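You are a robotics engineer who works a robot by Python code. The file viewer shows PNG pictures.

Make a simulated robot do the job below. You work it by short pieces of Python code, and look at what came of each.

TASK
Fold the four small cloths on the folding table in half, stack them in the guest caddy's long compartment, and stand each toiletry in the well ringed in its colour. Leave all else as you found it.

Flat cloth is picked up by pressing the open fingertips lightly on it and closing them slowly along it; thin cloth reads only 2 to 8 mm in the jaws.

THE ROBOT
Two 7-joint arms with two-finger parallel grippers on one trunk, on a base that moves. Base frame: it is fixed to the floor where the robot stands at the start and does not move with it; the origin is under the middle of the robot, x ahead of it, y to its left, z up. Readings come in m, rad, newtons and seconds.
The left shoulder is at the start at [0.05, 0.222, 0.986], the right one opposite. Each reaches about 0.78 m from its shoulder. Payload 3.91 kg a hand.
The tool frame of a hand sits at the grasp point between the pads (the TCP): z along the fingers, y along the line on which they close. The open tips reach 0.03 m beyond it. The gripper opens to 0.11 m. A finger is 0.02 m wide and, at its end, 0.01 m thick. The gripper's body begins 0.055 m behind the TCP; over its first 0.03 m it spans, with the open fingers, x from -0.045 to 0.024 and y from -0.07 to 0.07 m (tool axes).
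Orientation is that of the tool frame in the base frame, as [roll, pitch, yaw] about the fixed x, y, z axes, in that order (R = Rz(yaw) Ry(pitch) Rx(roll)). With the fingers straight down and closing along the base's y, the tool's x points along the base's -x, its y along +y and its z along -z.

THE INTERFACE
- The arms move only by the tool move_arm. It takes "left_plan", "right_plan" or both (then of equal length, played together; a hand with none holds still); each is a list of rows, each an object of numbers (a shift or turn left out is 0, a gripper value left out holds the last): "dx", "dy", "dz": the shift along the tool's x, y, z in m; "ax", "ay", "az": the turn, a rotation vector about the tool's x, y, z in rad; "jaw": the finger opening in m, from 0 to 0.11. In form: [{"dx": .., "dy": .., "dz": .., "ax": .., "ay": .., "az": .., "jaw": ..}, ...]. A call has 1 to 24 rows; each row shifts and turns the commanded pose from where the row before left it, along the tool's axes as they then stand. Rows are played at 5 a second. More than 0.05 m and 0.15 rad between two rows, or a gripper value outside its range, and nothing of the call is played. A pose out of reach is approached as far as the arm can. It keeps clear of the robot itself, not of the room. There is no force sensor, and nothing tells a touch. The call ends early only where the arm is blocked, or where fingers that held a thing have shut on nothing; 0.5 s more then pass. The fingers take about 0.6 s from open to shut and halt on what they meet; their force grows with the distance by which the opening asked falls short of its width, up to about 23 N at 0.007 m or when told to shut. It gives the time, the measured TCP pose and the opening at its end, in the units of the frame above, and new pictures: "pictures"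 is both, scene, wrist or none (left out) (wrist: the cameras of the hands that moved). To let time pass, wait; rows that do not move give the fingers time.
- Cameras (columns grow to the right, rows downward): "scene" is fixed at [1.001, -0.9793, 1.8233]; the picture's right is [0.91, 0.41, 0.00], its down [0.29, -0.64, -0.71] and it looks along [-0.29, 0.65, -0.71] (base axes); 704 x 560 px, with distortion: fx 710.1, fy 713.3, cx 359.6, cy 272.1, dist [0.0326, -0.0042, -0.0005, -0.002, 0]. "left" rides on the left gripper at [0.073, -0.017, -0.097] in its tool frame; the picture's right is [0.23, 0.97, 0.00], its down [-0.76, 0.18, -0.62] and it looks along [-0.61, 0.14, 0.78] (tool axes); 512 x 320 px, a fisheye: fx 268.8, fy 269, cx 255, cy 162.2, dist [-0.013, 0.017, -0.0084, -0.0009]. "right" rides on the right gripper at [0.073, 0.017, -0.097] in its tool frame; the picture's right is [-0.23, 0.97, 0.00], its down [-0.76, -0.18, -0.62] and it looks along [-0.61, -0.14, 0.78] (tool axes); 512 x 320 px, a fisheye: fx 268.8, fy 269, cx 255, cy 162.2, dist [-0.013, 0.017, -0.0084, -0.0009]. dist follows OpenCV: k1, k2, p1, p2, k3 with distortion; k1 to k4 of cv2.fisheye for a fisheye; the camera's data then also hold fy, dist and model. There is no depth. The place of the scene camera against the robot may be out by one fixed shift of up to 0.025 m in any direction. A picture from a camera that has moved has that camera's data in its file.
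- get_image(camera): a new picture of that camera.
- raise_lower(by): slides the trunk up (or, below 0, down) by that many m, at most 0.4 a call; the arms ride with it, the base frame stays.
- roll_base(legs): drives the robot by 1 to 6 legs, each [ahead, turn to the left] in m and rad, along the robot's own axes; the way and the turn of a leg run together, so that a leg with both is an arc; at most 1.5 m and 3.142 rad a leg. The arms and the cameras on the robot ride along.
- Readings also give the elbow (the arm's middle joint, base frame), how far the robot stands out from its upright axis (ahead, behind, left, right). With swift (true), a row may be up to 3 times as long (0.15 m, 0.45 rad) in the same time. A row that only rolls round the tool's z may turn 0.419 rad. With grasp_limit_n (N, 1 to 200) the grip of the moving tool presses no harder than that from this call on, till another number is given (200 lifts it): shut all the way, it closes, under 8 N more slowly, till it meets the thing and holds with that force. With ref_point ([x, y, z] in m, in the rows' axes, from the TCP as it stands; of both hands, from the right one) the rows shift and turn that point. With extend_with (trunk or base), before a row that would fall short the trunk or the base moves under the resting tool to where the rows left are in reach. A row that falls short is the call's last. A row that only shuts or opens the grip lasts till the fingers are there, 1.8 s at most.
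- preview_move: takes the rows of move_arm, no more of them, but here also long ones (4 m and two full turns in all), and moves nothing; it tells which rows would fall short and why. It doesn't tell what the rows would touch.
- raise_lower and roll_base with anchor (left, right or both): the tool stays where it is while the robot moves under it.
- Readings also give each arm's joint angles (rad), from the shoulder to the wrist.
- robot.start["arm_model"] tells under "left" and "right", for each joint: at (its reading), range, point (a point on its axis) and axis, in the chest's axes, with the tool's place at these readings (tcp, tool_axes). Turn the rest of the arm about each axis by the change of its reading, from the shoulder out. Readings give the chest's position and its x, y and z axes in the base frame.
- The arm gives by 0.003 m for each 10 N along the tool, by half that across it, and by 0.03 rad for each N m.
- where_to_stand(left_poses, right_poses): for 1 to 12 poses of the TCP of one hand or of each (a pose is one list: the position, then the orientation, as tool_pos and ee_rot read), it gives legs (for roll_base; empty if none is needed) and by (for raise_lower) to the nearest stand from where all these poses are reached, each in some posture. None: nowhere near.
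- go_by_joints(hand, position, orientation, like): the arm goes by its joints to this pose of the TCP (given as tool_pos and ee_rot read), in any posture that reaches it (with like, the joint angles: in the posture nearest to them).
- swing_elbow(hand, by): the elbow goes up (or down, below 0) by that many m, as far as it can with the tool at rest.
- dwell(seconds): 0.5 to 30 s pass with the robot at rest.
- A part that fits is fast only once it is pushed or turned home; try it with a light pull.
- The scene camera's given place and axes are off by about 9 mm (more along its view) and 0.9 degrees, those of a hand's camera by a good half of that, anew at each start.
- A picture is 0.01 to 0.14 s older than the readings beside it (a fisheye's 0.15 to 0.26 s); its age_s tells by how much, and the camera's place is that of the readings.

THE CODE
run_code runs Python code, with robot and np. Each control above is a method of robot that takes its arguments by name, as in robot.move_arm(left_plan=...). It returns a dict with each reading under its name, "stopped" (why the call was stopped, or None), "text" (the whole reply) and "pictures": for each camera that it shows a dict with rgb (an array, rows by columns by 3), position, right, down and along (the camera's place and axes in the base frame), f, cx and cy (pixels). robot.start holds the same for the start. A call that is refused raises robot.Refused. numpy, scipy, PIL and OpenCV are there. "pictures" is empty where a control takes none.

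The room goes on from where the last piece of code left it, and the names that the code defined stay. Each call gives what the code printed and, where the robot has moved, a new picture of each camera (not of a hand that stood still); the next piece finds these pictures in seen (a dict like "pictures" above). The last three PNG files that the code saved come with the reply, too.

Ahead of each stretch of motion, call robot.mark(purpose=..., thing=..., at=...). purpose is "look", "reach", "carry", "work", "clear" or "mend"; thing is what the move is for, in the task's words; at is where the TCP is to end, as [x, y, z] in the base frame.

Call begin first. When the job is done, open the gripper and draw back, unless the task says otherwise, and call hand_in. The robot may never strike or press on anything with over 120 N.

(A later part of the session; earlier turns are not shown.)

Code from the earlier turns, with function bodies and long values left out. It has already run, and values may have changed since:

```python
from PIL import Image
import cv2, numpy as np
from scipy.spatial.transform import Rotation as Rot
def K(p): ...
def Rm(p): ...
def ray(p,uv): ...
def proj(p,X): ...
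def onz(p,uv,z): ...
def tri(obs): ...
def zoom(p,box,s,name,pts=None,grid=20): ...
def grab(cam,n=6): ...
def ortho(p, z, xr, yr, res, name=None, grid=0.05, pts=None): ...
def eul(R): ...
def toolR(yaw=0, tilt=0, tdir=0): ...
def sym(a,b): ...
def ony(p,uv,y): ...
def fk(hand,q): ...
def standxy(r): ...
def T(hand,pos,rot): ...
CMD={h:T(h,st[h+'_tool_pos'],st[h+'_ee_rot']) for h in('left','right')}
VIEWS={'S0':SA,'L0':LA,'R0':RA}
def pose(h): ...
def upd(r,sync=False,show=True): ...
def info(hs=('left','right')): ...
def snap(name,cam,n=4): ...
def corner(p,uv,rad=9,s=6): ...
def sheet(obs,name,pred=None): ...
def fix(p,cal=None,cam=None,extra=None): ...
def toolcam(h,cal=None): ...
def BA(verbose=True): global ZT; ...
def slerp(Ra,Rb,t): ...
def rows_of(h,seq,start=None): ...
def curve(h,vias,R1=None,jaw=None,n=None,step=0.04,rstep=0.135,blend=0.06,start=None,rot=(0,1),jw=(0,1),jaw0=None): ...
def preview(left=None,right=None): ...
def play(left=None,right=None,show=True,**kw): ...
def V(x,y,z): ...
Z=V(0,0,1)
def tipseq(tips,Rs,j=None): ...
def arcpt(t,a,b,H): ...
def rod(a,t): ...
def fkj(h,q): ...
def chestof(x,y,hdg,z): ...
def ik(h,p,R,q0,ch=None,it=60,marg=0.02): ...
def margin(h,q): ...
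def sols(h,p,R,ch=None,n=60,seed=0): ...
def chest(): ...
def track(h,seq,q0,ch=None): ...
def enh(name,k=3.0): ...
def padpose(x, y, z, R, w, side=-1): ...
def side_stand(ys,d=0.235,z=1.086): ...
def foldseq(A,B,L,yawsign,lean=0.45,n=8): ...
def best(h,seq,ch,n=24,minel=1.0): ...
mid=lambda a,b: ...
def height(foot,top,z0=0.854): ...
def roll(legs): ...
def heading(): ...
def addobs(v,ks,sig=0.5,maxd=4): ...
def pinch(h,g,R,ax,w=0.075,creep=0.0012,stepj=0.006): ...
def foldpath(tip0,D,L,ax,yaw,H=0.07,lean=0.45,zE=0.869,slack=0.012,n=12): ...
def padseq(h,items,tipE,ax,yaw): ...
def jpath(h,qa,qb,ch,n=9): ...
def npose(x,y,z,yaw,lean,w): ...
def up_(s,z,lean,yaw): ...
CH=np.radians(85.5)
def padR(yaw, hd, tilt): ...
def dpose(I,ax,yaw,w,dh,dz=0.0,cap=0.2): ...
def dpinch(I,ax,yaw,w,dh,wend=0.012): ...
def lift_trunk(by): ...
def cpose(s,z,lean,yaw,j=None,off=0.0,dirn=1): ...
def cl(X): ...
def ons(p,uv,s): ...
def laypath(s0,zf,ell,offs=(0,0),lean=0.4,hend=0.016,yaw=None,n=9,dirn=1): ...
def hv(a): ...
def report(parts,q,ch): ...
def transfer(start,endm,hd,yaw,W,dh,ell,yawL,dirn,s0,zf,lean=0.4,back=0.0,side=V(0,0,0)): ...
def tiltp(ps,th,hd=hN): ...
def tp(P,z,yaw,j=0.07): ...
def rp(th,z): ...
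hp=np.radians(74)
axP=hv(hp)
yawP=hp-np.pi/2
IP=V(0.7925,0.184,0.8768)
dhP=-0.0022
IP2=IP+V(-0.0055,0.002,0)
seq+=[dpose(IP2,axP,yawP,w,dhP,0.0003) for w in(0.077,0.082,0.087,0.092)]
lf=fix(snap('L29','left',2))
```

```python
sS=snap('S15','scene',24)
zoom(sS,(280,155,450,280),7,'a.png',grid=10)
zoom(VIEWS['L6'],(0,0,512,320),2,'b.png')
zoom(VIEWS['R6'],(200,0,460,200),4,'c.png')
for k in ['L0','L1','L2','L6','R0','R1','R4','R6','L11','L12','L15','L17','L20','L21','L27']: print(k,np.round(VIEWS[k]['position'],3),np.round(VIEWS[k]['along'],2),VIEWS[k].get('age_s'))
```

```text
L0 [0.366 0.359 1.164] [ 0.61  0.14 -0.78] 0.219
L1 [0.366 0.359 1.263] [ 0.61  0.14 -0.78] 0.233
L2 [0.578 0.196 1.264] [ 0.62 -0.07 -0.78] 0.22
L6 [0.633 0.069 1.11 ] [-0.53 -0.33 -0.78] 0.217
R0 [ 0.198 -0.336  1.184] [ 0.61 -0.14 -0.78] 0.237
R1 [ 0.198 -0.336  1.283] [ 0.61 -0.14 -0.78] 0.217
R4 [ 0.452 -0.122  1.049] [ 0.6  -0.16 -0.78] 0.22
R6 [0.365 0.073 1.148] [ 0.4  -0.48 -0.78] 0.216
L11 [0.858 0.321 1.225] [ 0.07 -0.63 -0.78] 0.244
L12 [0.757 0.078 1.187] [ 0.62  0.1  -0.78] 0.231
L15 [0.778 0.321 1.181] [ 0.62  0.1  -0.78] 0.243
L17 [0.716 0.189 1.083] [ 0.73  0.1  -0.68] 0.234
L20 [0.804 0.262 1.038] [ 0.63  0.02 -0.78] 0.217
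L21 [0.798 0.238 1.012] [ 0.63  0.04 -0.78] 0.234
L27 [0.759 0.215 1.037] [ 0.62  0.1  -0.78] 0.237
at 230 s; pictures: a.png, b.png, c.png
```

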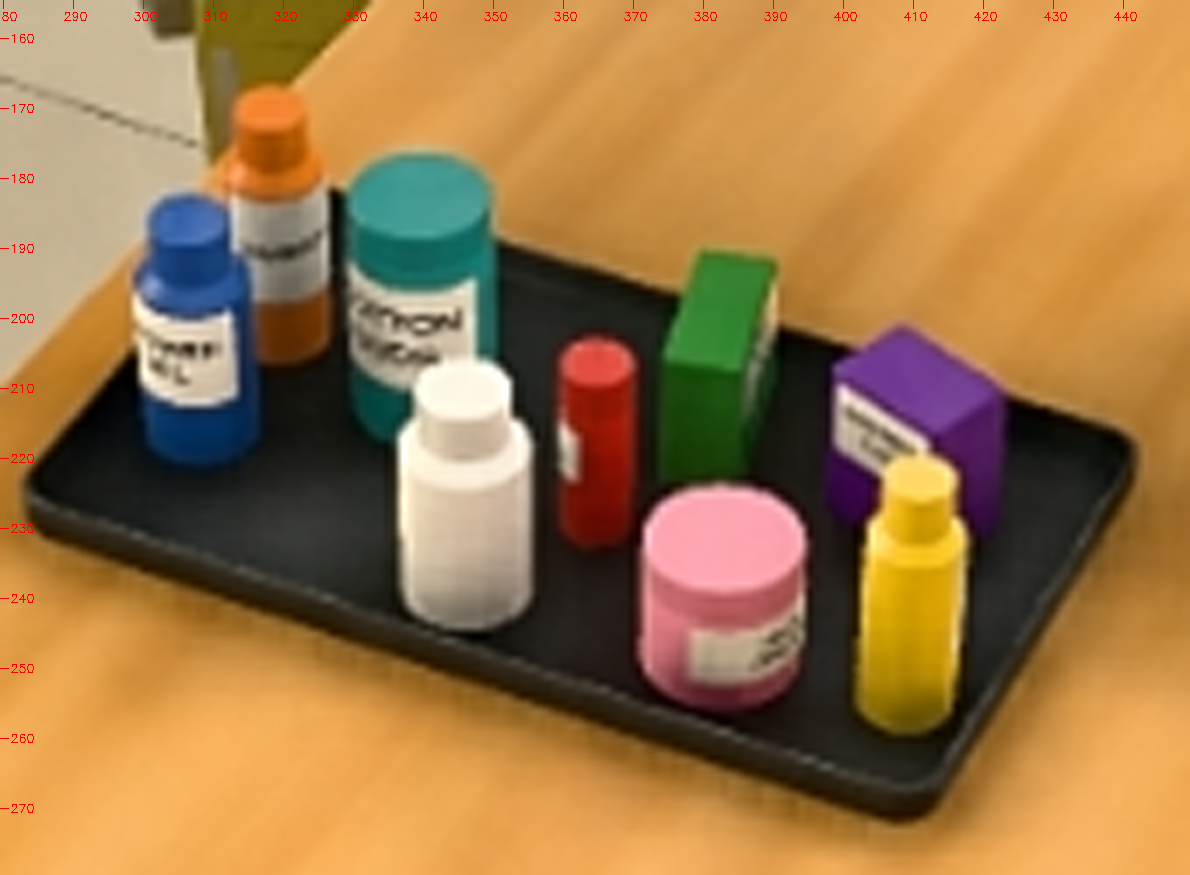

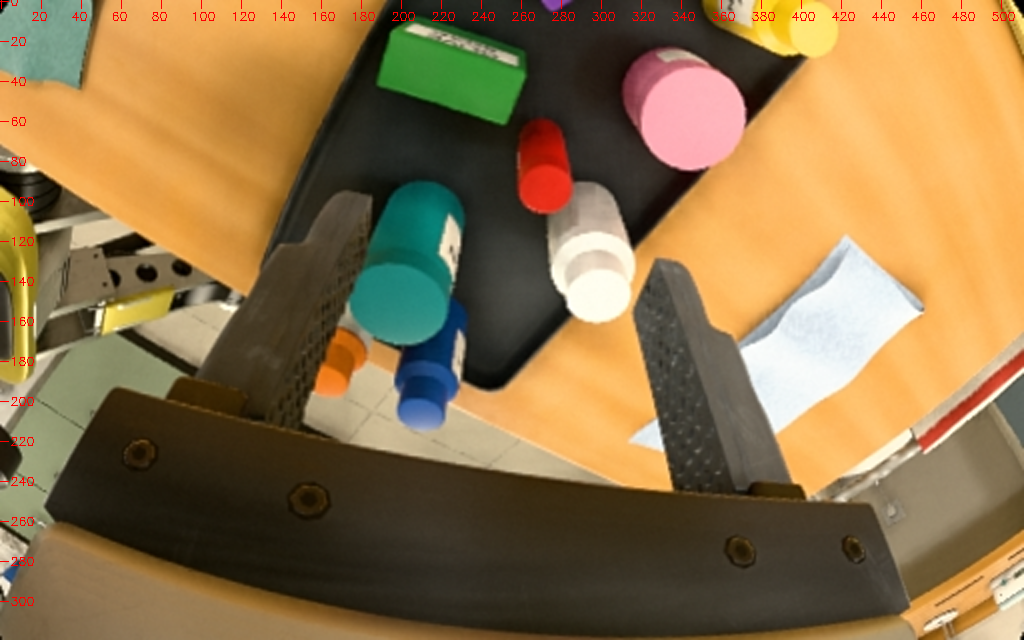

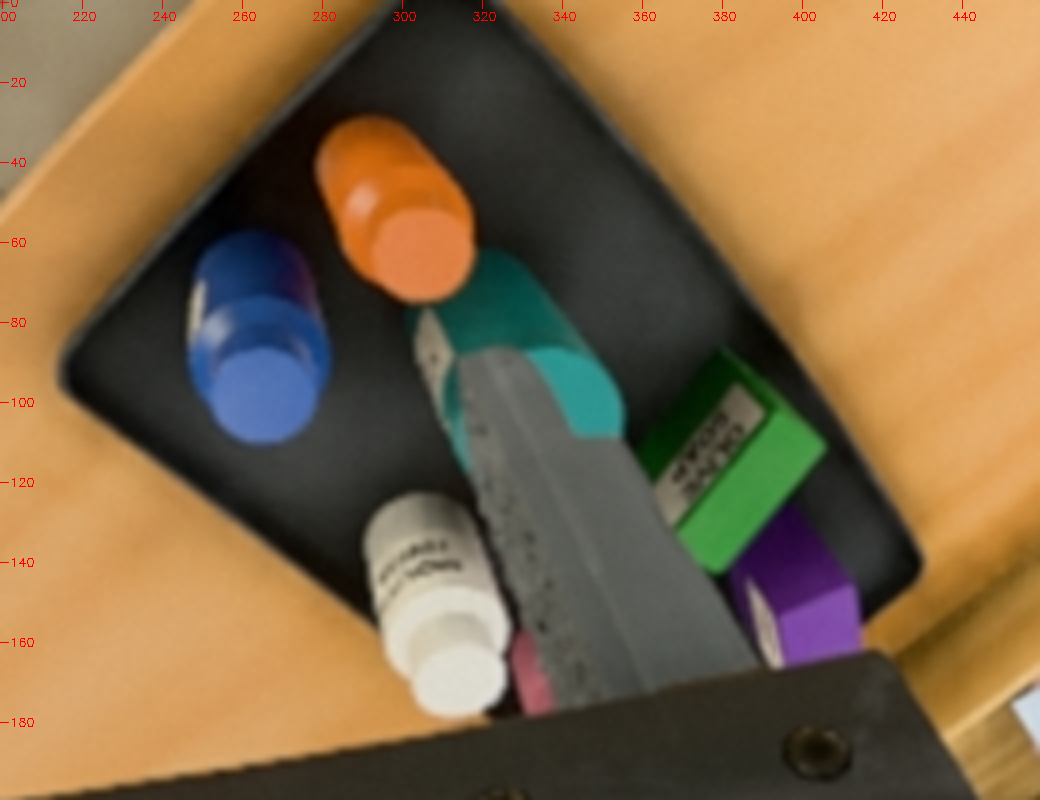

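```python
from scipy.optimize import least_squares
from scipy.ndimage import map_coordinates
def circ(c,r,n=40):
    a=np.linspace(0,2*np.pi,n,endpoint=False);P=np.c_[c[0]+r*np.cos(a),c[1]+r*np.sin(a),np.full(n,c[2])];T=np.c_[-np.sin(a),np.cos(a),0*a];return P,T
def rect(c,a,b,ang,n=10):
    u=hv(ang);v=hv(ang+np.pi/2);t=np.linspace(-.8,.8,n)[:,None];c=np.array(c,float)
    P=np.r_[c+u*a/2*t+v*b/2,c+u*a/2*t-v*b/2,c+v*b/2*t+u*a/2,c+v*b/2*t-u*a/2];T=np.r_[[u]*(2*n),[v]*(2*n)];return P,T
def edges(p,P,T,rng=2.5,thr=6):
    uv=proj(p,P);t=proj(p,P+T*1e-4)-uv;t/=np.linalg.norm(t,axis=1)[:,None];n=np.c_[-t[:,1],t[:,0]]
    s=np.arange(-rng-.5,rng+.51,.125);im=p.setdefault('_f',p['rgb'].astype(np.float32))
    G=0
    for o in(-.7,0,.7):
        X=uv[:,None,:]+n[:,None,:]*s[None,:,None]+t[:,None,:]*o
        G=G+np.stack([map_coordinates(im[...,k],[X[...,1],X[...,0]],order=1,mode='nearest') for k in range(3)],-1)/3
    g=np.linalg.norm(G[:,8:]-G[:,:-8],axis=-1);ss=s[4:-4];i=g.argmax(1);m=g.max(1)
    w=np.clip(g-0.7*m[:,None],0,None)*(np.abs(ss[None]-ss[i][:,None])<1.3);d=(w*ss).sum(1)/(w.sum(1)+1e-9)
    H,W_=im.shape[:2];ok=(m>thr)&(i>0)&(i<len(ss)-1)&(uv[:,0]>3)&(uv[:,0]<W_-3)&(uv[:,1]>3)&(uv[:,1]<H-3)
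    return uv+n*d[:,None],n,ok
def efit(ps,fn,x0,free=None,rngs=(3,2,1.5),masks=None):
    x=np.array(x0,float);free=np.arange(len(x)) if free is None else np.array(free)
    for rng in rngs:
        E=[edges(p,*fn(x),rng=rng) for p in ps]
        def res(z):
            y=x.copy();y[free]=z;P=fn(y)[0];return np.concatenate([(((proj(p,P)-e[0])*e[1]).sum(1))[e[2]] for p,e in zip(ps,E)])
        r=least_squares(res,x[free],loss='cauchy',f_scale=0.5,x_scale=0.001);x[free]=r.x
    return x,float(np.median(np.abs(r.fun))),[int(e[2].sum()) for e in E]
def overlay(p,curves,box,s,name):
    x0,y0,x1,y1=box;im=cv2.resize(p['rgb'][y0:y1,x0:x1],None,fx=s,fy=s,interpolation=cv2.INTER_CUBIC).copy()
    for P in curves:
        for u,v in proj(p,P):
            if abs(u)<3000 and abs(v)<3000: cv2.circle(im,(int(round((u-x0+.5)*s)),int(round((v-y0+.5)*s))),1,(0,255,255),-1)
    if name: Image.fromarray(im).save(name)
    return im
F={k:fix(VIEWS[k]) for k in ['S15','L0','L1','L2','L6','R0','R1','R4','R6','L11','L12','L15','L17','L20','L21','L27']}
# first guesses from hand-picked top centres
obs=dict(orange=[('S15',(318.2,170.5)),('R6',(305,63))],blue=[('S15',(306.5,186.5)),('R6',(265,98)),('L6',(210,205))],teal=[('S15',(339.5,182.5)),('L6',(198,149))],white=[('S15',(345.7,210.5)),('L6',(298,147)),('R6',(314,169))],red=[('S15',(365,206.3)),('L6',(272,94))],pink=[('S15',(383,231.3)),('L6',(345,59))],yellow=[('S15',(411.2,222.8)),('L6',(405,14))])
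IT={}
for k,o in obs.items():
    X,e=tri([(F[a],b) for a,b in o]);r0=dict(orange=.0105,blue=.0115,teal=.021,white=.013,red=.0105,pink=.0225,yellow=.01)[k]
    x,m,n=efit([F[a] for a,_ in o],lambda z:circ(z[:3],z[3]),[*X,r0]);IT[k]=x
    print(k,X.round(4),np.round(e,4),'fit',x.round(4),round(m,2),n)
G={}
for nm,o in dict(g1=[('S15',(379.3,190.5)),('L6',(188,42)),('R6',(398,103))],g2=[('S15',(390.5,191.6)),('L6',(197,21)),('R6',(405.5,111))],g3=[('S15',(385.8,207.5)),('L6',(262,40)),('R6',(380,143))],g4=[('S15',(374.3,206)),('L6',(253,61))]).items():
    X,e=tri([(F[a],b) for a,b in o]);G[nm]=X;print(nm,X.round(4),np.round(e,4))
zoom(VIEWS['R4'],(130,0,400,200),4,'a.png');zoom(VIEWS['L2'],(280,0,512,200),4,'b.png')
```

```text
orange [0.4447 0.0501 0.9379] [0.0001 0.0001] fit [0.4446 0.05   0.9391 0.0107] 0.13 [40, 37]
blue [0.4432 0.0013 0.9309] [0.0003 0.0006 0.0007] fit [0.4434 0.0011 0.933  0.012 ] 0.19 [40, 38, 39]
teal [0.4983 0.0402 0.9308] [0.0009 0.0009] fit [0.4977 0.0386 0.9328 0.0205] 0.21 [40, 38]
white [ 0.5437 -0.0289  0.9274] [0.0003 0.0005 0.0004] fit [ 0.544  -0.0291  0.9291  0.0134] 0.17 [40, 39, 40]
red [0.5664 0.0121 0.9148] [0.0004 0.0004] fit [0.566  0.0117 0.9149 0.0103] 0.14 [40, 37]
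pink [ 0.6208 -0.0236  0.8979] [0.0005 0.0005] fit [ 0.6212 -0.0249  0.8987  0.0225] 0.14 [39, 40]
yellow [ 0.6756 -0.0194  0.9361] [0.0008 0.0008] fit [ 0.6754 -0.0203  0.937   0.0096] 0.16 [39, 33]
g1 [0.5664 0.0884 0.9019] [0.0026 0.0012 0.0031]
g2 [0.5861 0.0913 0.9016] [0.0027 0.0031 0.001 ]
g3 [0.5978 0.0412 0.9019] [0.0021 0.0026 0.0011]
g4 [0.5767 0.0364 0.9005] [0.0002 0.0002]
at 230 s; pictures: a.png, b.png
```

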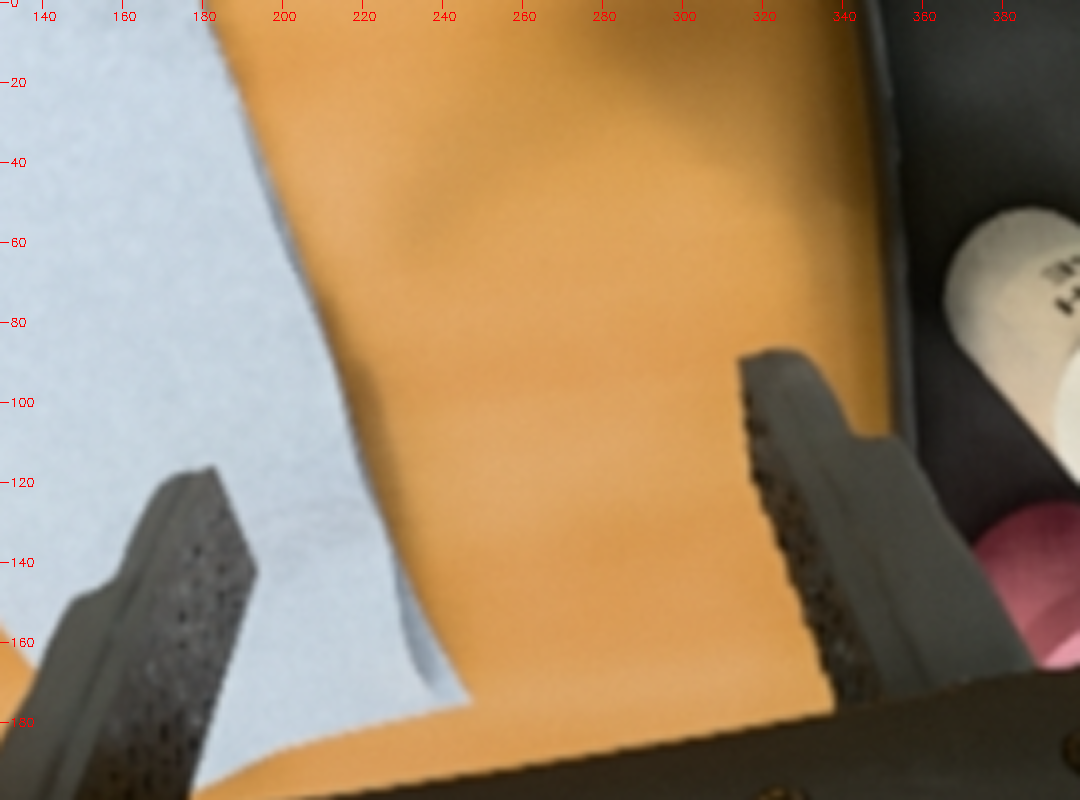

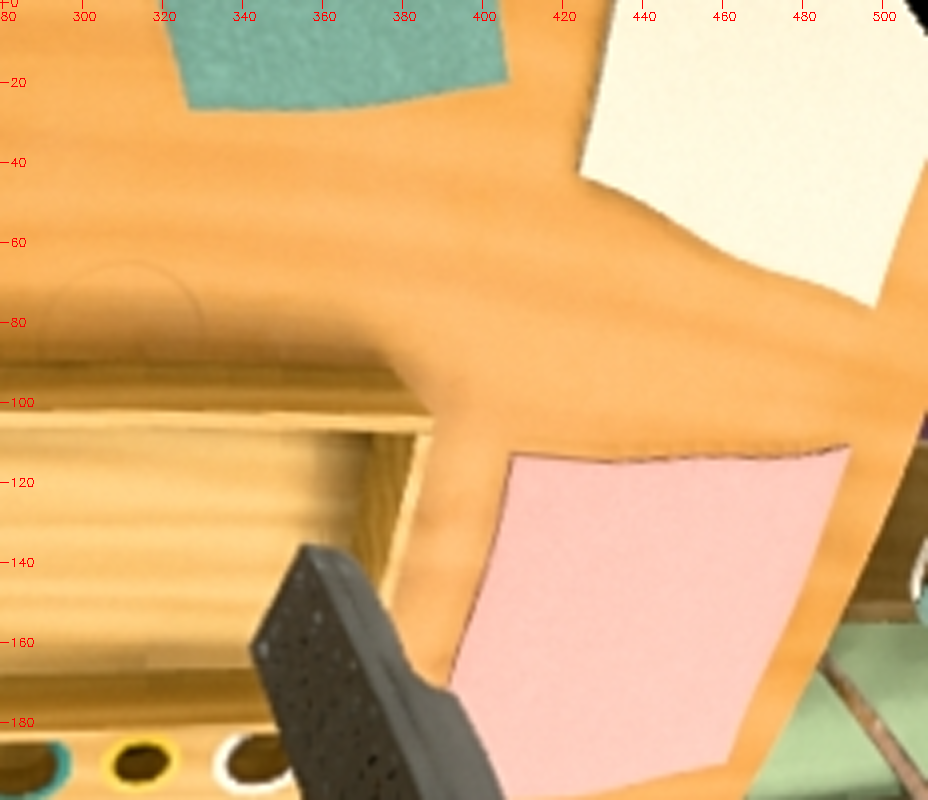

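```python
for nm,o in dict(p4=[('S15',(398.7,207.7)),('R6',(394,153))],p1=[('S15',(408.5,201.3)),('R6',(412,147))]).items():
    X,e=tri([(F[a],b) for a,b in o]);print(nm,X.round(4),np.round(e,4))
for z in(0.895,0.90,0.905): print(z,onz(F['S15'],[(408.5,201.3),(423,211.2),(413.5,218.5),(398.7,207.7)],z).round(4).tolist())
print(onz(F['S15'],[(397.8,227.5),(374,221.5),(386,223.5)],0.854).round(4))
rf=lambda z:rect(z[:3],z[3],z[4],z[5])
xg,m,n=efit([F['S15'],F['L6']],rf,[0.582,0.064,0.901,0.052,0.021,np.radians(102)]);print('green',xg.round(4),np.degrees(xg[5]),m,n)
def bodyfn(k,z0,z1,p):
    def fn(z):
        d=V(z[0],z[1],0)-p['position']*V(1,1,0);D=np.linalg.norm(d);d/=D;n=np.cross(Z,d);zs=np.linspace(z0,z1,12);s=z[2]/D
        P=np.array([V(z[0],z[1],h)+sg*n*z[2]*np.sqrt(1-s*s)-d*z[2]*s for sg in(1,-1) for h in zs]);return P,np.tile(Z,(24,1))
    return fn
BR={}
for k,r0,v in [('orange',.0145,'R6'),('blue',.0165,'R6'),('white',.018,'L6'),('white',.018,'S15'),('yellow',.0135,'S15'),('teal',.0205,'L6'),('red',.0103,'L6'),('pink',.0225,'L6'),('blue',.0165,'S15')]:
    x,m,n=efit([F[v]],bodyfn(k,0.86,min(0.905,IT[k][2]-0.015),F[v]),[IT[k][0],IT[k][1],r0],free=[2]);print(k,v,x.round(4),round(m,2),n)
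zoom(VIEWS['L1'],(60,0,260,160),5,'a.png');zoom(VIEWS['L2'],(60,0,260,160),5,'b.png')
```

```text
p4 [0.6251 0.0474 0.9047] [0.0001 0.0001]
p1 [0.6362 0.0715 0.9067] [0.0002 0.0002]
0.895 [[0.6315, 0.0853, 0.895], [0.6696, 0.0685, 0.895], [0.6604, 0.0397, 0.895], [0.621, 0.0582, 0.895]]
0.9 [[0.6336, 0.0795, 0.9], [0.6714, 0.0628, 0.9], [0.6622, 0.0342, 0.9], [0.6231, 0.0526, 0.9]]
0.905 [[0.6356, 0.0737, 0.905], [0.6732, 0.0571, 0.905], [0.6641, 0.0287, 0.905], [0.6251, 0.047, 0.905]]
[[0.626  0.0455 0.854 ]
 [0.5741 0.0422 0.854 ]
 [0.5992 0.0468 0.854 ]]
green [0.5819 0.0649 0.9002 0.0536 0.0243 1.7774] 101.84005290682676 0.1725950290825699 [40, 40]
orange R6 [0.4446 0.05   0.0152] 0.07 [24]
blue R6 [0.4434 0.0011 0.0174] 0.2 [24]
white L6 [ 0.544  -0.0291  0.0186] 0.17 [24]
white S15 [ 0.544  -0.0291  0.0188] 0.06 [24]
yellow S15 [ 0.6754 -0.0203  0.0138] 0.55 [24]
teal L6 [0.4977 0.0386 0.0212] 0.3 [22]
red L6 [0.566  0.0117 0.0109] 0.14 [24]
pink L6 [ 0.6212 -0.0249  0.0227] 0.25 [23]
blue S15 [0.4434 0.0011 0.0171] 0.16 [24]
at 230 s; pictures: a.png, b.png
```

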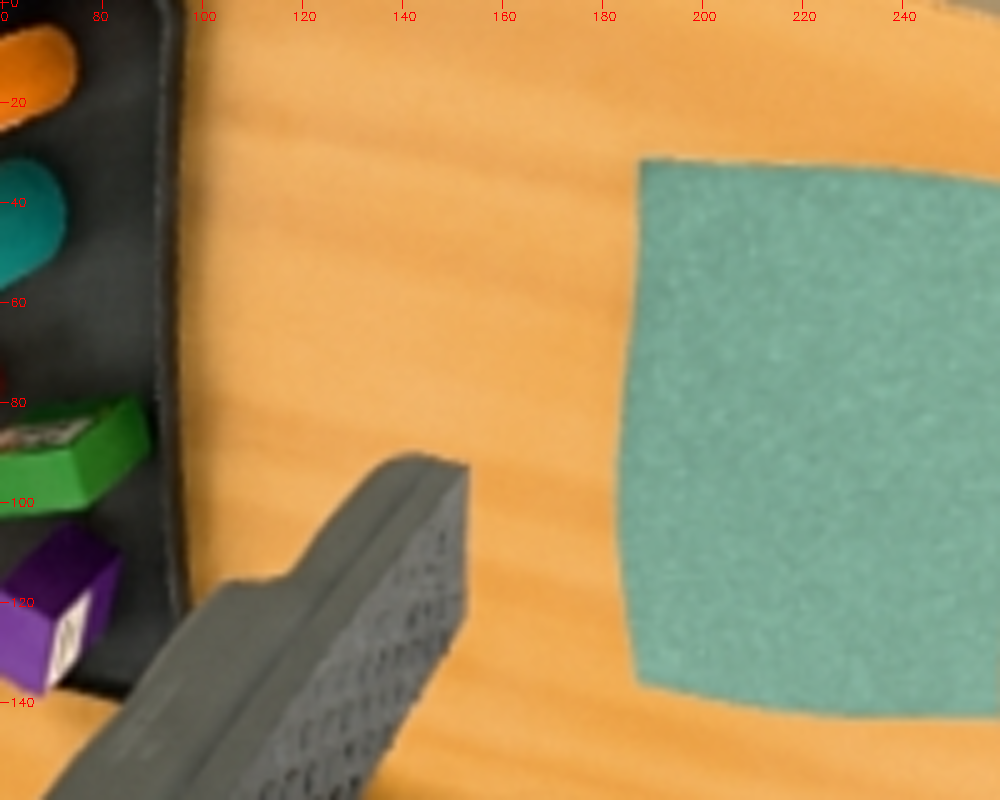

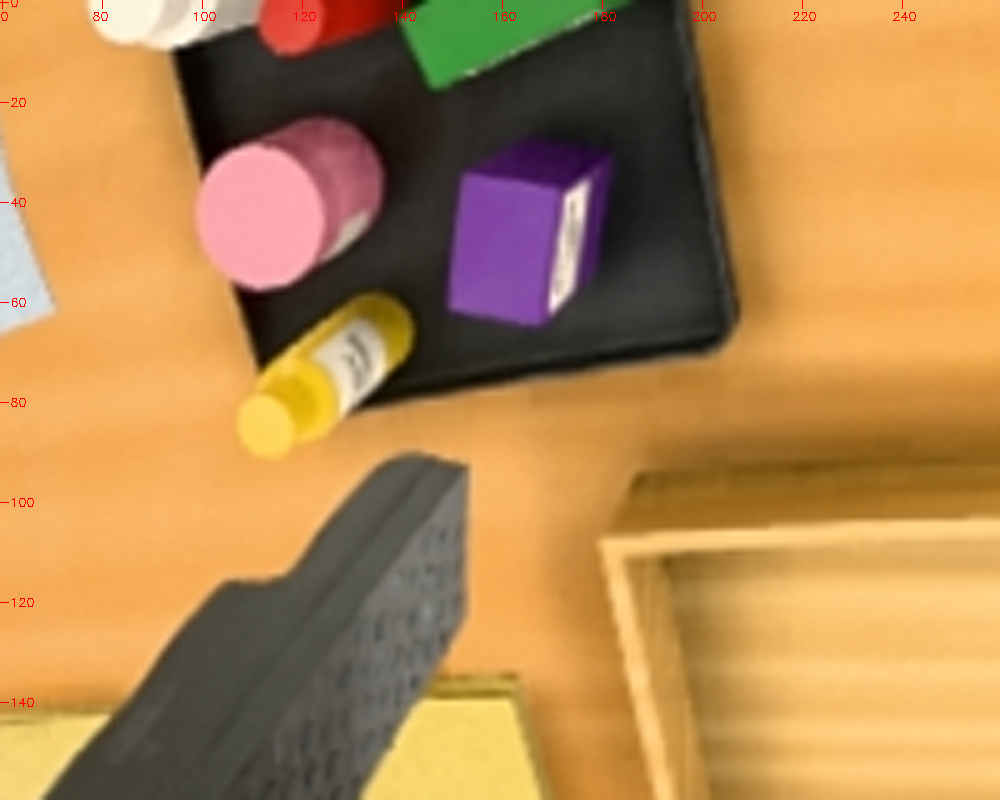

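```python
xp,m,n=efit([F['S15'],F['L2']],rf,[0.6495,0.0516,0.905,0.042,0.030,np.radians(-24)]);print('purple',xp.round(4),np.degrees(xp[5]),m,n)
W0=dict(orange=(0.953,0.078,.017),blue=(0.957,0.141,.019),teal=(0.962,0.204,.023),yellow=(0.967,0.269,.0155),white=(0.971,0.332,.020),pink=(1.020,0.082,.025),red=(1.032,0.242,.013))
cf=lambda z:circ(z[:3],z[3])
WL={}
for k,(x,y,r) in W0.items():
    a,m,n=efit([F['S15']],cf,[x,y,0.88,r],free=[0,1,3],rngs=(2,1.5,1));WL[k]=a;print(k,a.round(4),round(m,2),n)
for k,x0 in dict(green=[1.026,0.165,0.88,0.057,0.028,CH],purple=[1.037,0.315,0.88,0.045,0.034,CH]).items():
    a,m,n=efit([F['S15']],rf,x0,free=[0,1,3,4,5],rngs=(2,1.5,1));WL[k]=a;print(k,a.round(4),np.degrees(a[5]),round(m,2),n)
def wcurves(): return [(rf(a) if len(a)>4 else cf(a))[0] for a in WL.values()]
overlay(F['S15'],wcurves(),(535,160,660,290),7,'a.png')
overlay(F['L15'],wcurves(),(40,70,230,190),6,'b.png')
overlay(F['L12'],wcurves(),(180,100,430,240),5,'c.png');
```

```text
purple [ 0.6493  0.0534  0.9054  0.0414  0.0307 -0.3875] -22.202292152533648 0.23338922100118717 [40, 39]
orange [0.9532 0.0775 0.88   0.0161] 0.09 [40]
blue [0.9578 0.1416 0.88   0.024 ] 0.05 [40]
teal [0.9589 0.2042 0.88   0.0252] 0.22 [35]
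yellow [0.9669 0.2686 0.88   0.0142] 0.07 [40]
white [0.9718 0.3324 0.88   0.0192] 0.08 [40]
pink [1.0207 0.0828 0.88   0.0234] 0.06 [40]
red [1.0324 0.2424 0.88   0.0174] 0.08 [40]
green [1.0335 0.164  0.88   0.0691 0.0129 1.4945] 85.6285986036073 0.07 [34]
purple [1.038  0.3156 0.88   0.0563 0.0318 1.5214] 87.17083485429836 0.1 [40]
at 230 s; pictures: a.png, b.png, c.png
```

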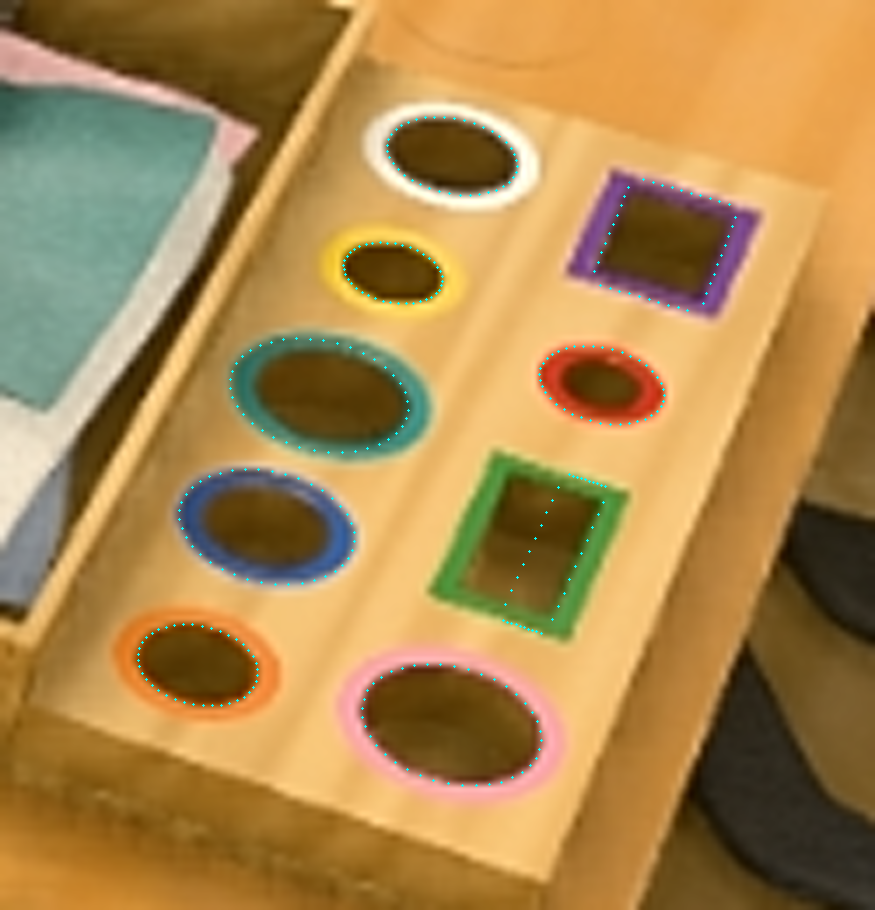

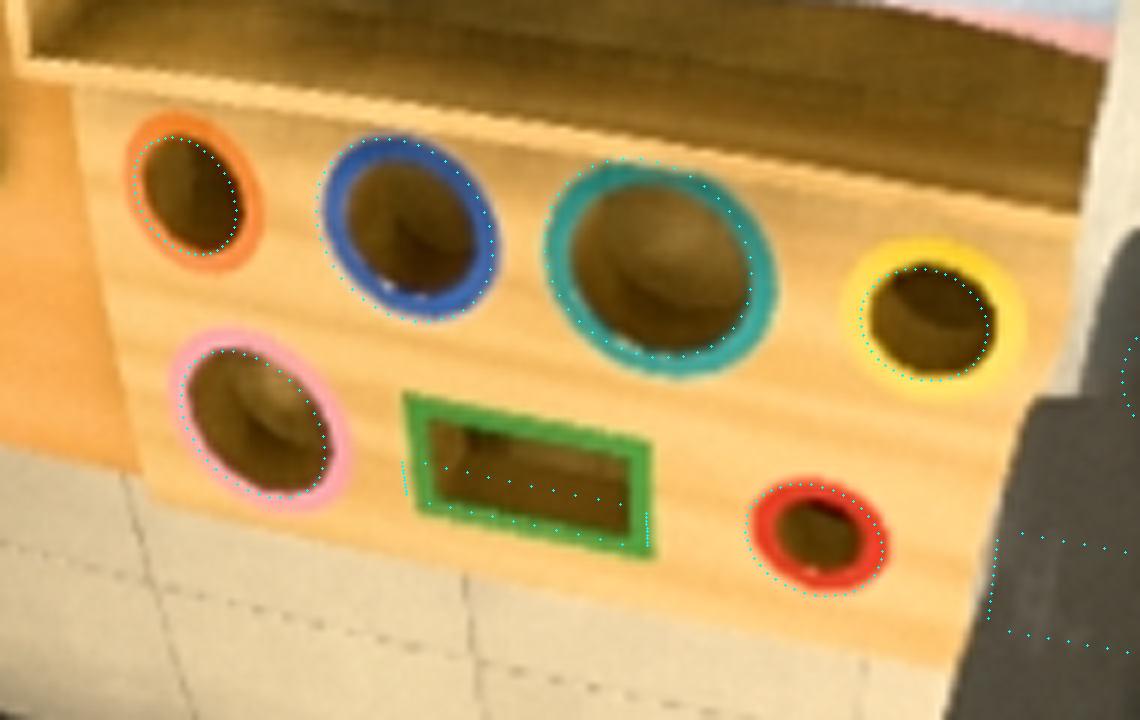

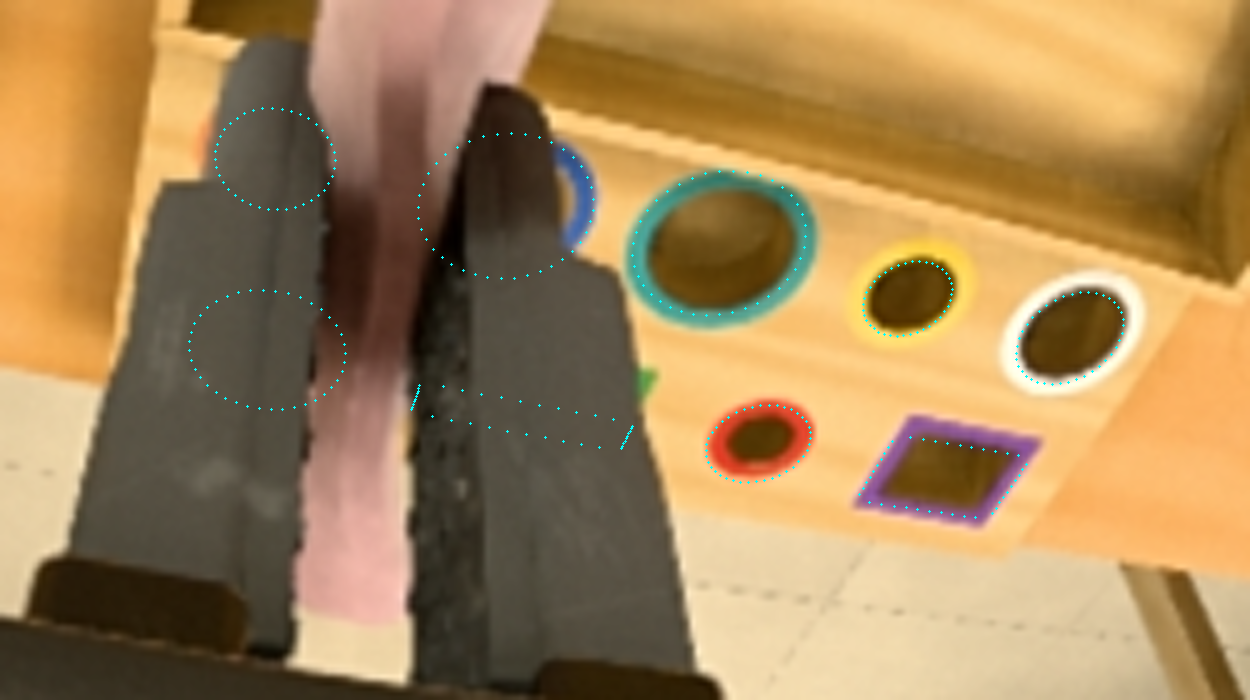

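```python
zoom(VIEWS['L20'],(130,160,350,250),5,'a.png');zoom(VIEWS['L15'],(50,80,200,175),7,'b.png');zoom(VIEWS['L17'],(130,140,350,235),5,'c.png')
```

```text
at 230 s; pictures: a.png, b.png, c.png
```

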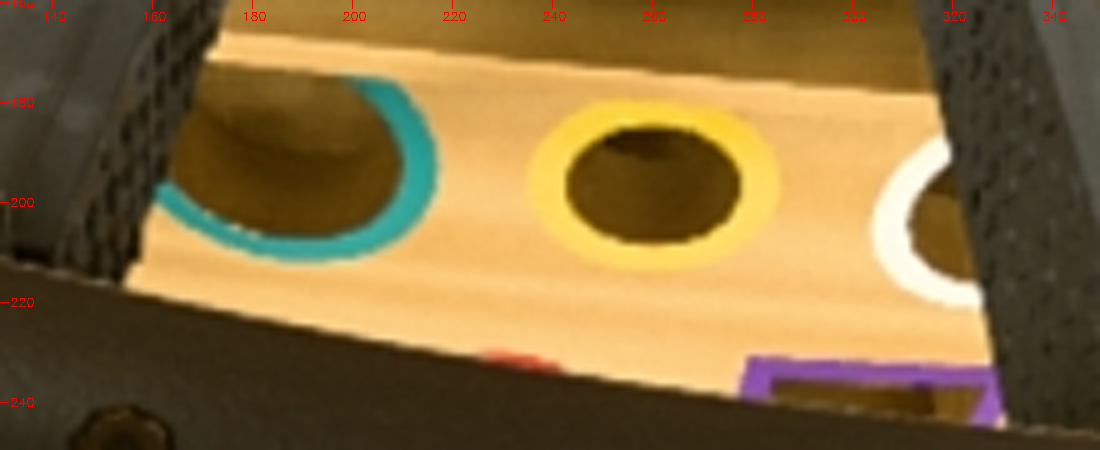

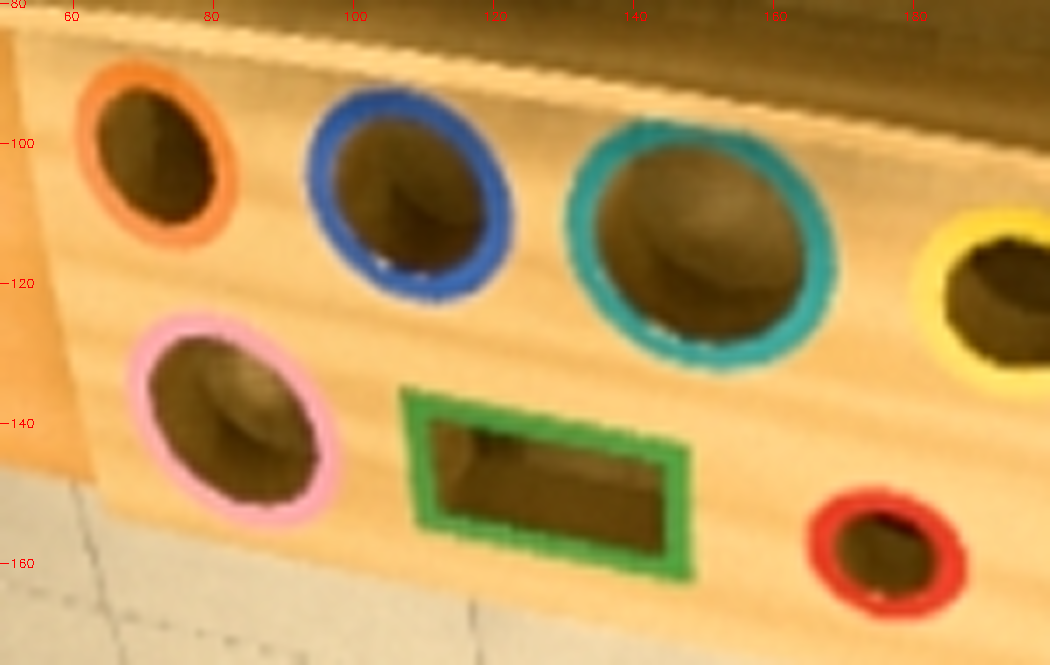

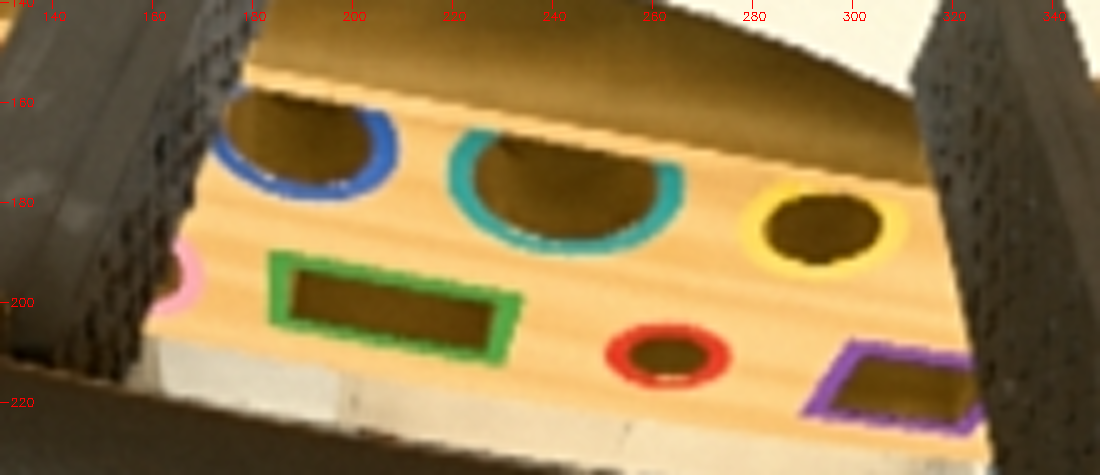

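```python
WL['teal']=np.array([0.9622,0.204,0.88,0.028]);WL['green']=np.array([1.027,0.1645,0.88,0.069,0.040,CH]);WL['purple']=np.array([1.038,0.3156,0.88,0.0563,0.046,CH])
for k in('teal',): WL[k]=efit([F['S15']],cf,WL[k],free=[0,1,3],rngs=(1,1))[0]
for k in('green','purple'): WL[k]=efit([F['S15']],rf,WL[k],free=[0,1,3,4,5],rngs=(1.2,1,1))[0]
def blockfn(keys):
    def fn(z):
        Ps,Ts=[],[];R=Rot.from_euler('z',z[3]).as_matrix();c=V(0.99,0.2,0)
        for k in keys:
            a=WL[k];P,T=(rf(a) if len(a)>4 else cf(a));Ps.append((P-c)@R.T+c+z[:3]);Ts.append(T@R.T)
        return np.vstack(Ps),np.vstack(Ts)
    return fn
for k,a in WL.items(): print(k,a.round(4),cl(a[:3]))
vis=dict(L15=['orange','blue','teal','yellow','pink','green','red'],L12=['teal','yellow','white','red','purple'],L17=['teal','yellow','green','red'],L20=['yellow','teal'],L11=list(WL),L2=['yellow','teal'],L27=['teal','yellow'])
for v,ks in vis.items():
    x,m,n=efit([F[v]],blockfn(ks),[0,0,0,0],free=[0,1],rngs=(2.5,2,1.5));print(v,(x[:2]*1000).round(1),round(m,2),n)
    if v in('L15','L12'):
        for k in ks:
            a=WL[k].copy();a[:2]+=x[:2];b,m,n=efit([F[v]],rf if len(a)>4 else cf,a,free=[0,1,3]+([4,5] if len(a)>4 else []),rngs=(1.5,1));print('    ',k,((b[:2]-a[:2])*1000).round(1),b[3:].round(4),round(m,2))
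overlay(F['S15'],wcurves(),(535,160,660,290),7,'a.png');zoom(VIEWS['L11'],(0,0,512,320),2,'b.png')
```

```text
orange [0.9532 0.0775 0.88   0.0161] [[-0.128, 0.123, 0.88]]
blue [0.9578 0.1416 0.88   0.024 ] [[-0.064, 0.122, 0.88]]
teal [0.9623 0.2051 0.88   0.028 ] [[-0.0, 0.122, 0.88]]
yellow [0.9669 0.2686 0.88   0.0142] [[0.063, 0.121, 0.88]]
white [0.9718 0.3324 0.88   0.0192] [[0.127, 0.121, 0.88]]
pink [1.0207 0.0828 0.88   0.0234] [[-0.118, 0.19, 0.88]]
red [1.0324 0.2424 0.88   0.0174] [[0.042, 0.189, 0.88]]
green [1.0267 0.1644 0.88   0.069  0.0388 1.4996] [[-0.036, 0.189, 0.88]]
purple [1.0377 0.3156 0.88   0.0563 0.0446 1.4962] [[0.116, 0.188, 0.88]]
L15 [-1.2  2.2] 0.2 [279]
     orange [0.5 0.8] [0.0158] 0.07
     blue [0.3 0. ] [0.0239] 0.05
     teal [ 0.3 -0.2] [0.0279] 0.06
     yellow [-0.1 -0.1] [0.0143] 0.08
     pink [-0.2  0.7] [0.0231] 0.09
     green [-0.5  0.2] [0.068  0.0386 1.4987] 0.09
     red [-0.6 -0.4] [0.0173] 0.08
L12 [-1.9  0.6] 0.12 [196]
     teal [0.6 0.1] [0.0278] 0.08
     yellow [0.2 0.2] [0.0142] 0.05
     white [-0.3 -0.1] [0.0191] 0.06
     red [-0.3 -0.2] [0.0174] 0.07
     purple [-0.5 -0.1] [0.056  0.0445 1.5035] 0.07
L17 [-1.6  1.9] 0.16 [153]
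L20 [-0.7  1.7] 0.19 [73]
L11 [-0.6  1.7] 0.12 [255]
L2 [-2.8  1.1] 0.21 [76]
L27 [-3.8  0.9] 0.3 [53]
at 230 s; pictures: a.png, b.png
```

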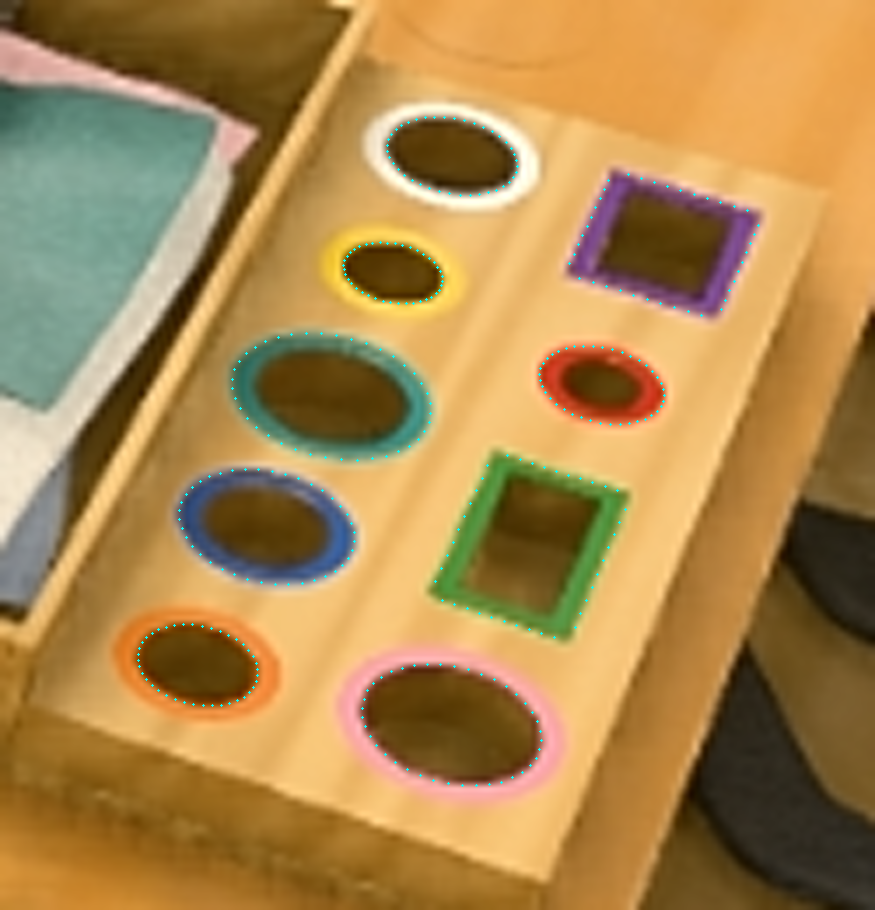

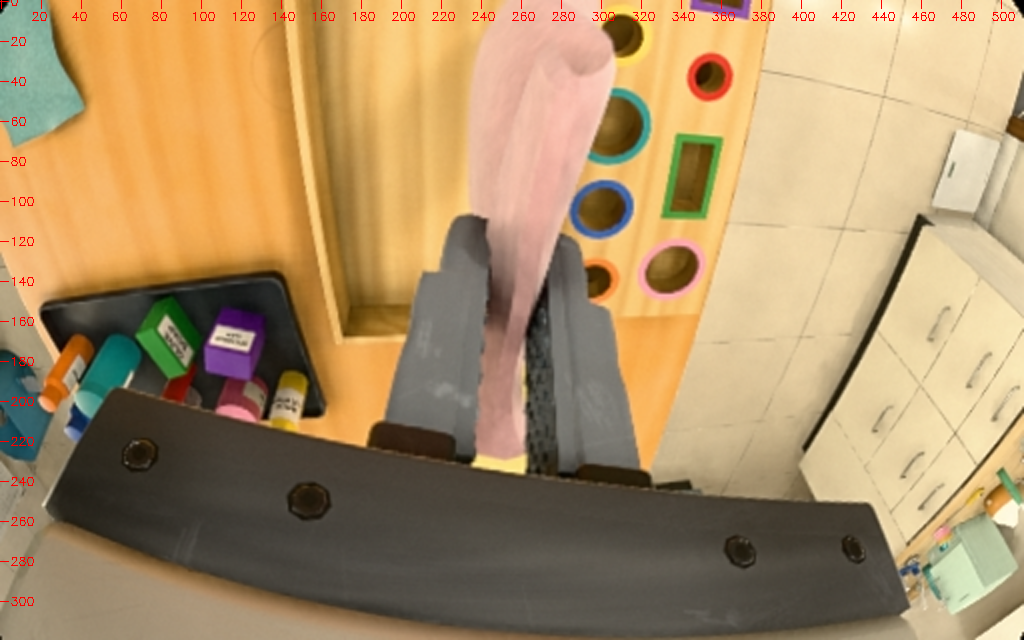

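```python
def toolortho(p,pR,y0,name,xr=(-0.09,0.14),zr=(-0.26,0.04),res=0.0004):
    xs=np.arange(xr[0],xr[1],res);zs=np.arange(zr[0],zr[1],res);X,Zz=np.meshgrid(xs,zs)
    P=pR[0]+np.c_[X.ravel(),np.full(X.size,y0),Zz.ravel()]@pR[1].T;uv=proj(p,P).astype(np.float32)
    im=cv2.remap(p['rgb'],uv[:,0].reshape(X.shape),uv[:,1].reshape(X.shape),cv2.INTER_CUBIC);im=(255*(im/255.)**0.6).astype(np.uint8)
    for x in np.arange(-0.08,0.14,0.02): c=int((x-xr[0])/res);im[::6,c]=(255,0,0);cv2.putText(im,'%d'%round(x*1000),(c+2,12),0,0.4,(255,0,0),1)
    for z in np.arange(-0.24,0.04,0.02): c=int((z-zr[0])/res);im[c,::6]=(255,0,0);cv2.putText(im,'%d'%round(z*1000),(2,c-2),0,0.4,(255,0,0),1)
    Image.fromarray(im).save(name)
toolortho(fix(VIEWS['S13']),VIEWS['L26']['tool'],-0.018,'a.png')
toolortho(fix(VIEWS['S13']),VIEWS['L26']['tool'],-0.05,'b.png')
zoom(sS,(240,10,350,160),6,'c.png',grid=10)
```

```text
Traceback (most recent call last):
  File "code135", line 8, in <module>
    toolortho(fix(VIEWS['S13']),VIEWS['L26']['tool'],-0.018,'a.png')
    ~~~~~~~~~^^^^^^^^^^^^^^^^^^^^^^^^^^^^^^^^^^^^^^^^^^^^^^^^^^^^^^^
  File "code135", line 5, in toolortho
    for x in np.arange(-0.08,0.14,0.02): c=int((x-xr[0])/res);im[::6,c]=(255,0,0);cv2.putText(im,'%d'%round(x*1000),(c+2,12),0,0.4,(255,0,0),1)
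                                                              ~~^^^^^^^
IndexError: index 575 is out of bounds for axis 1 with size 575
at 230 s; pictures: none, as the robot has not moved
```

```python
def toolortho(p,pR,y0,name,xr=(-0.09,0.145),zr=(-0.26,0.045),res=0.0004):
    xs=np.arange(xr[0],xr[1],res);zs=np.arange(zr[0],zr[1],res);X,Zz=np.meshgrid(xs,zs)
    P=pR[0]+np.c_[X.ravel(),np.full(X.size,y0),Zz.ravel()]@pR[1].T;uv=proj(p,P).astype(np.float32)
    im=cv2.remap(p['rgb'],uv[:,0].reshape(X.shape),uv[:,1].reshape(X.shape),cv2.INTER_CUBIC);im=(255*(im/255.)**0.6).astype(np.uint8)
    for x in np.arange(-0.08,0.139,0.02): c=int((x-xr[0])/res);im[::6,c]=(255,0,0);cv2.putText(im,'%d'%round(x*1000),(c+2,12),0,0.4,(255,0,0),1)
    for z in np.arange(-0.24,0.039,0.02): c=int((z-zr[0])/res);im[c,::6]=(255,0,0);cv2.putText(im,'%d'%round(z*1000),(2,c-2),0,0.4,(255,0,0),1)
    Image.fromarray(im).save(name)
toolortho(fix(VIEWS['S13']),VIEWS['L26']['tool'],-0.018,'a.png')
toolortho(fix(VIEWS['S13']),VIEWS['L26']['tool'],-0.05,'b.png')
zoom(sS,(240,10,350,160),6,'c.png',grid=10)
```

```text
at 230 s; pictures: a.png, b.png, c.png
```

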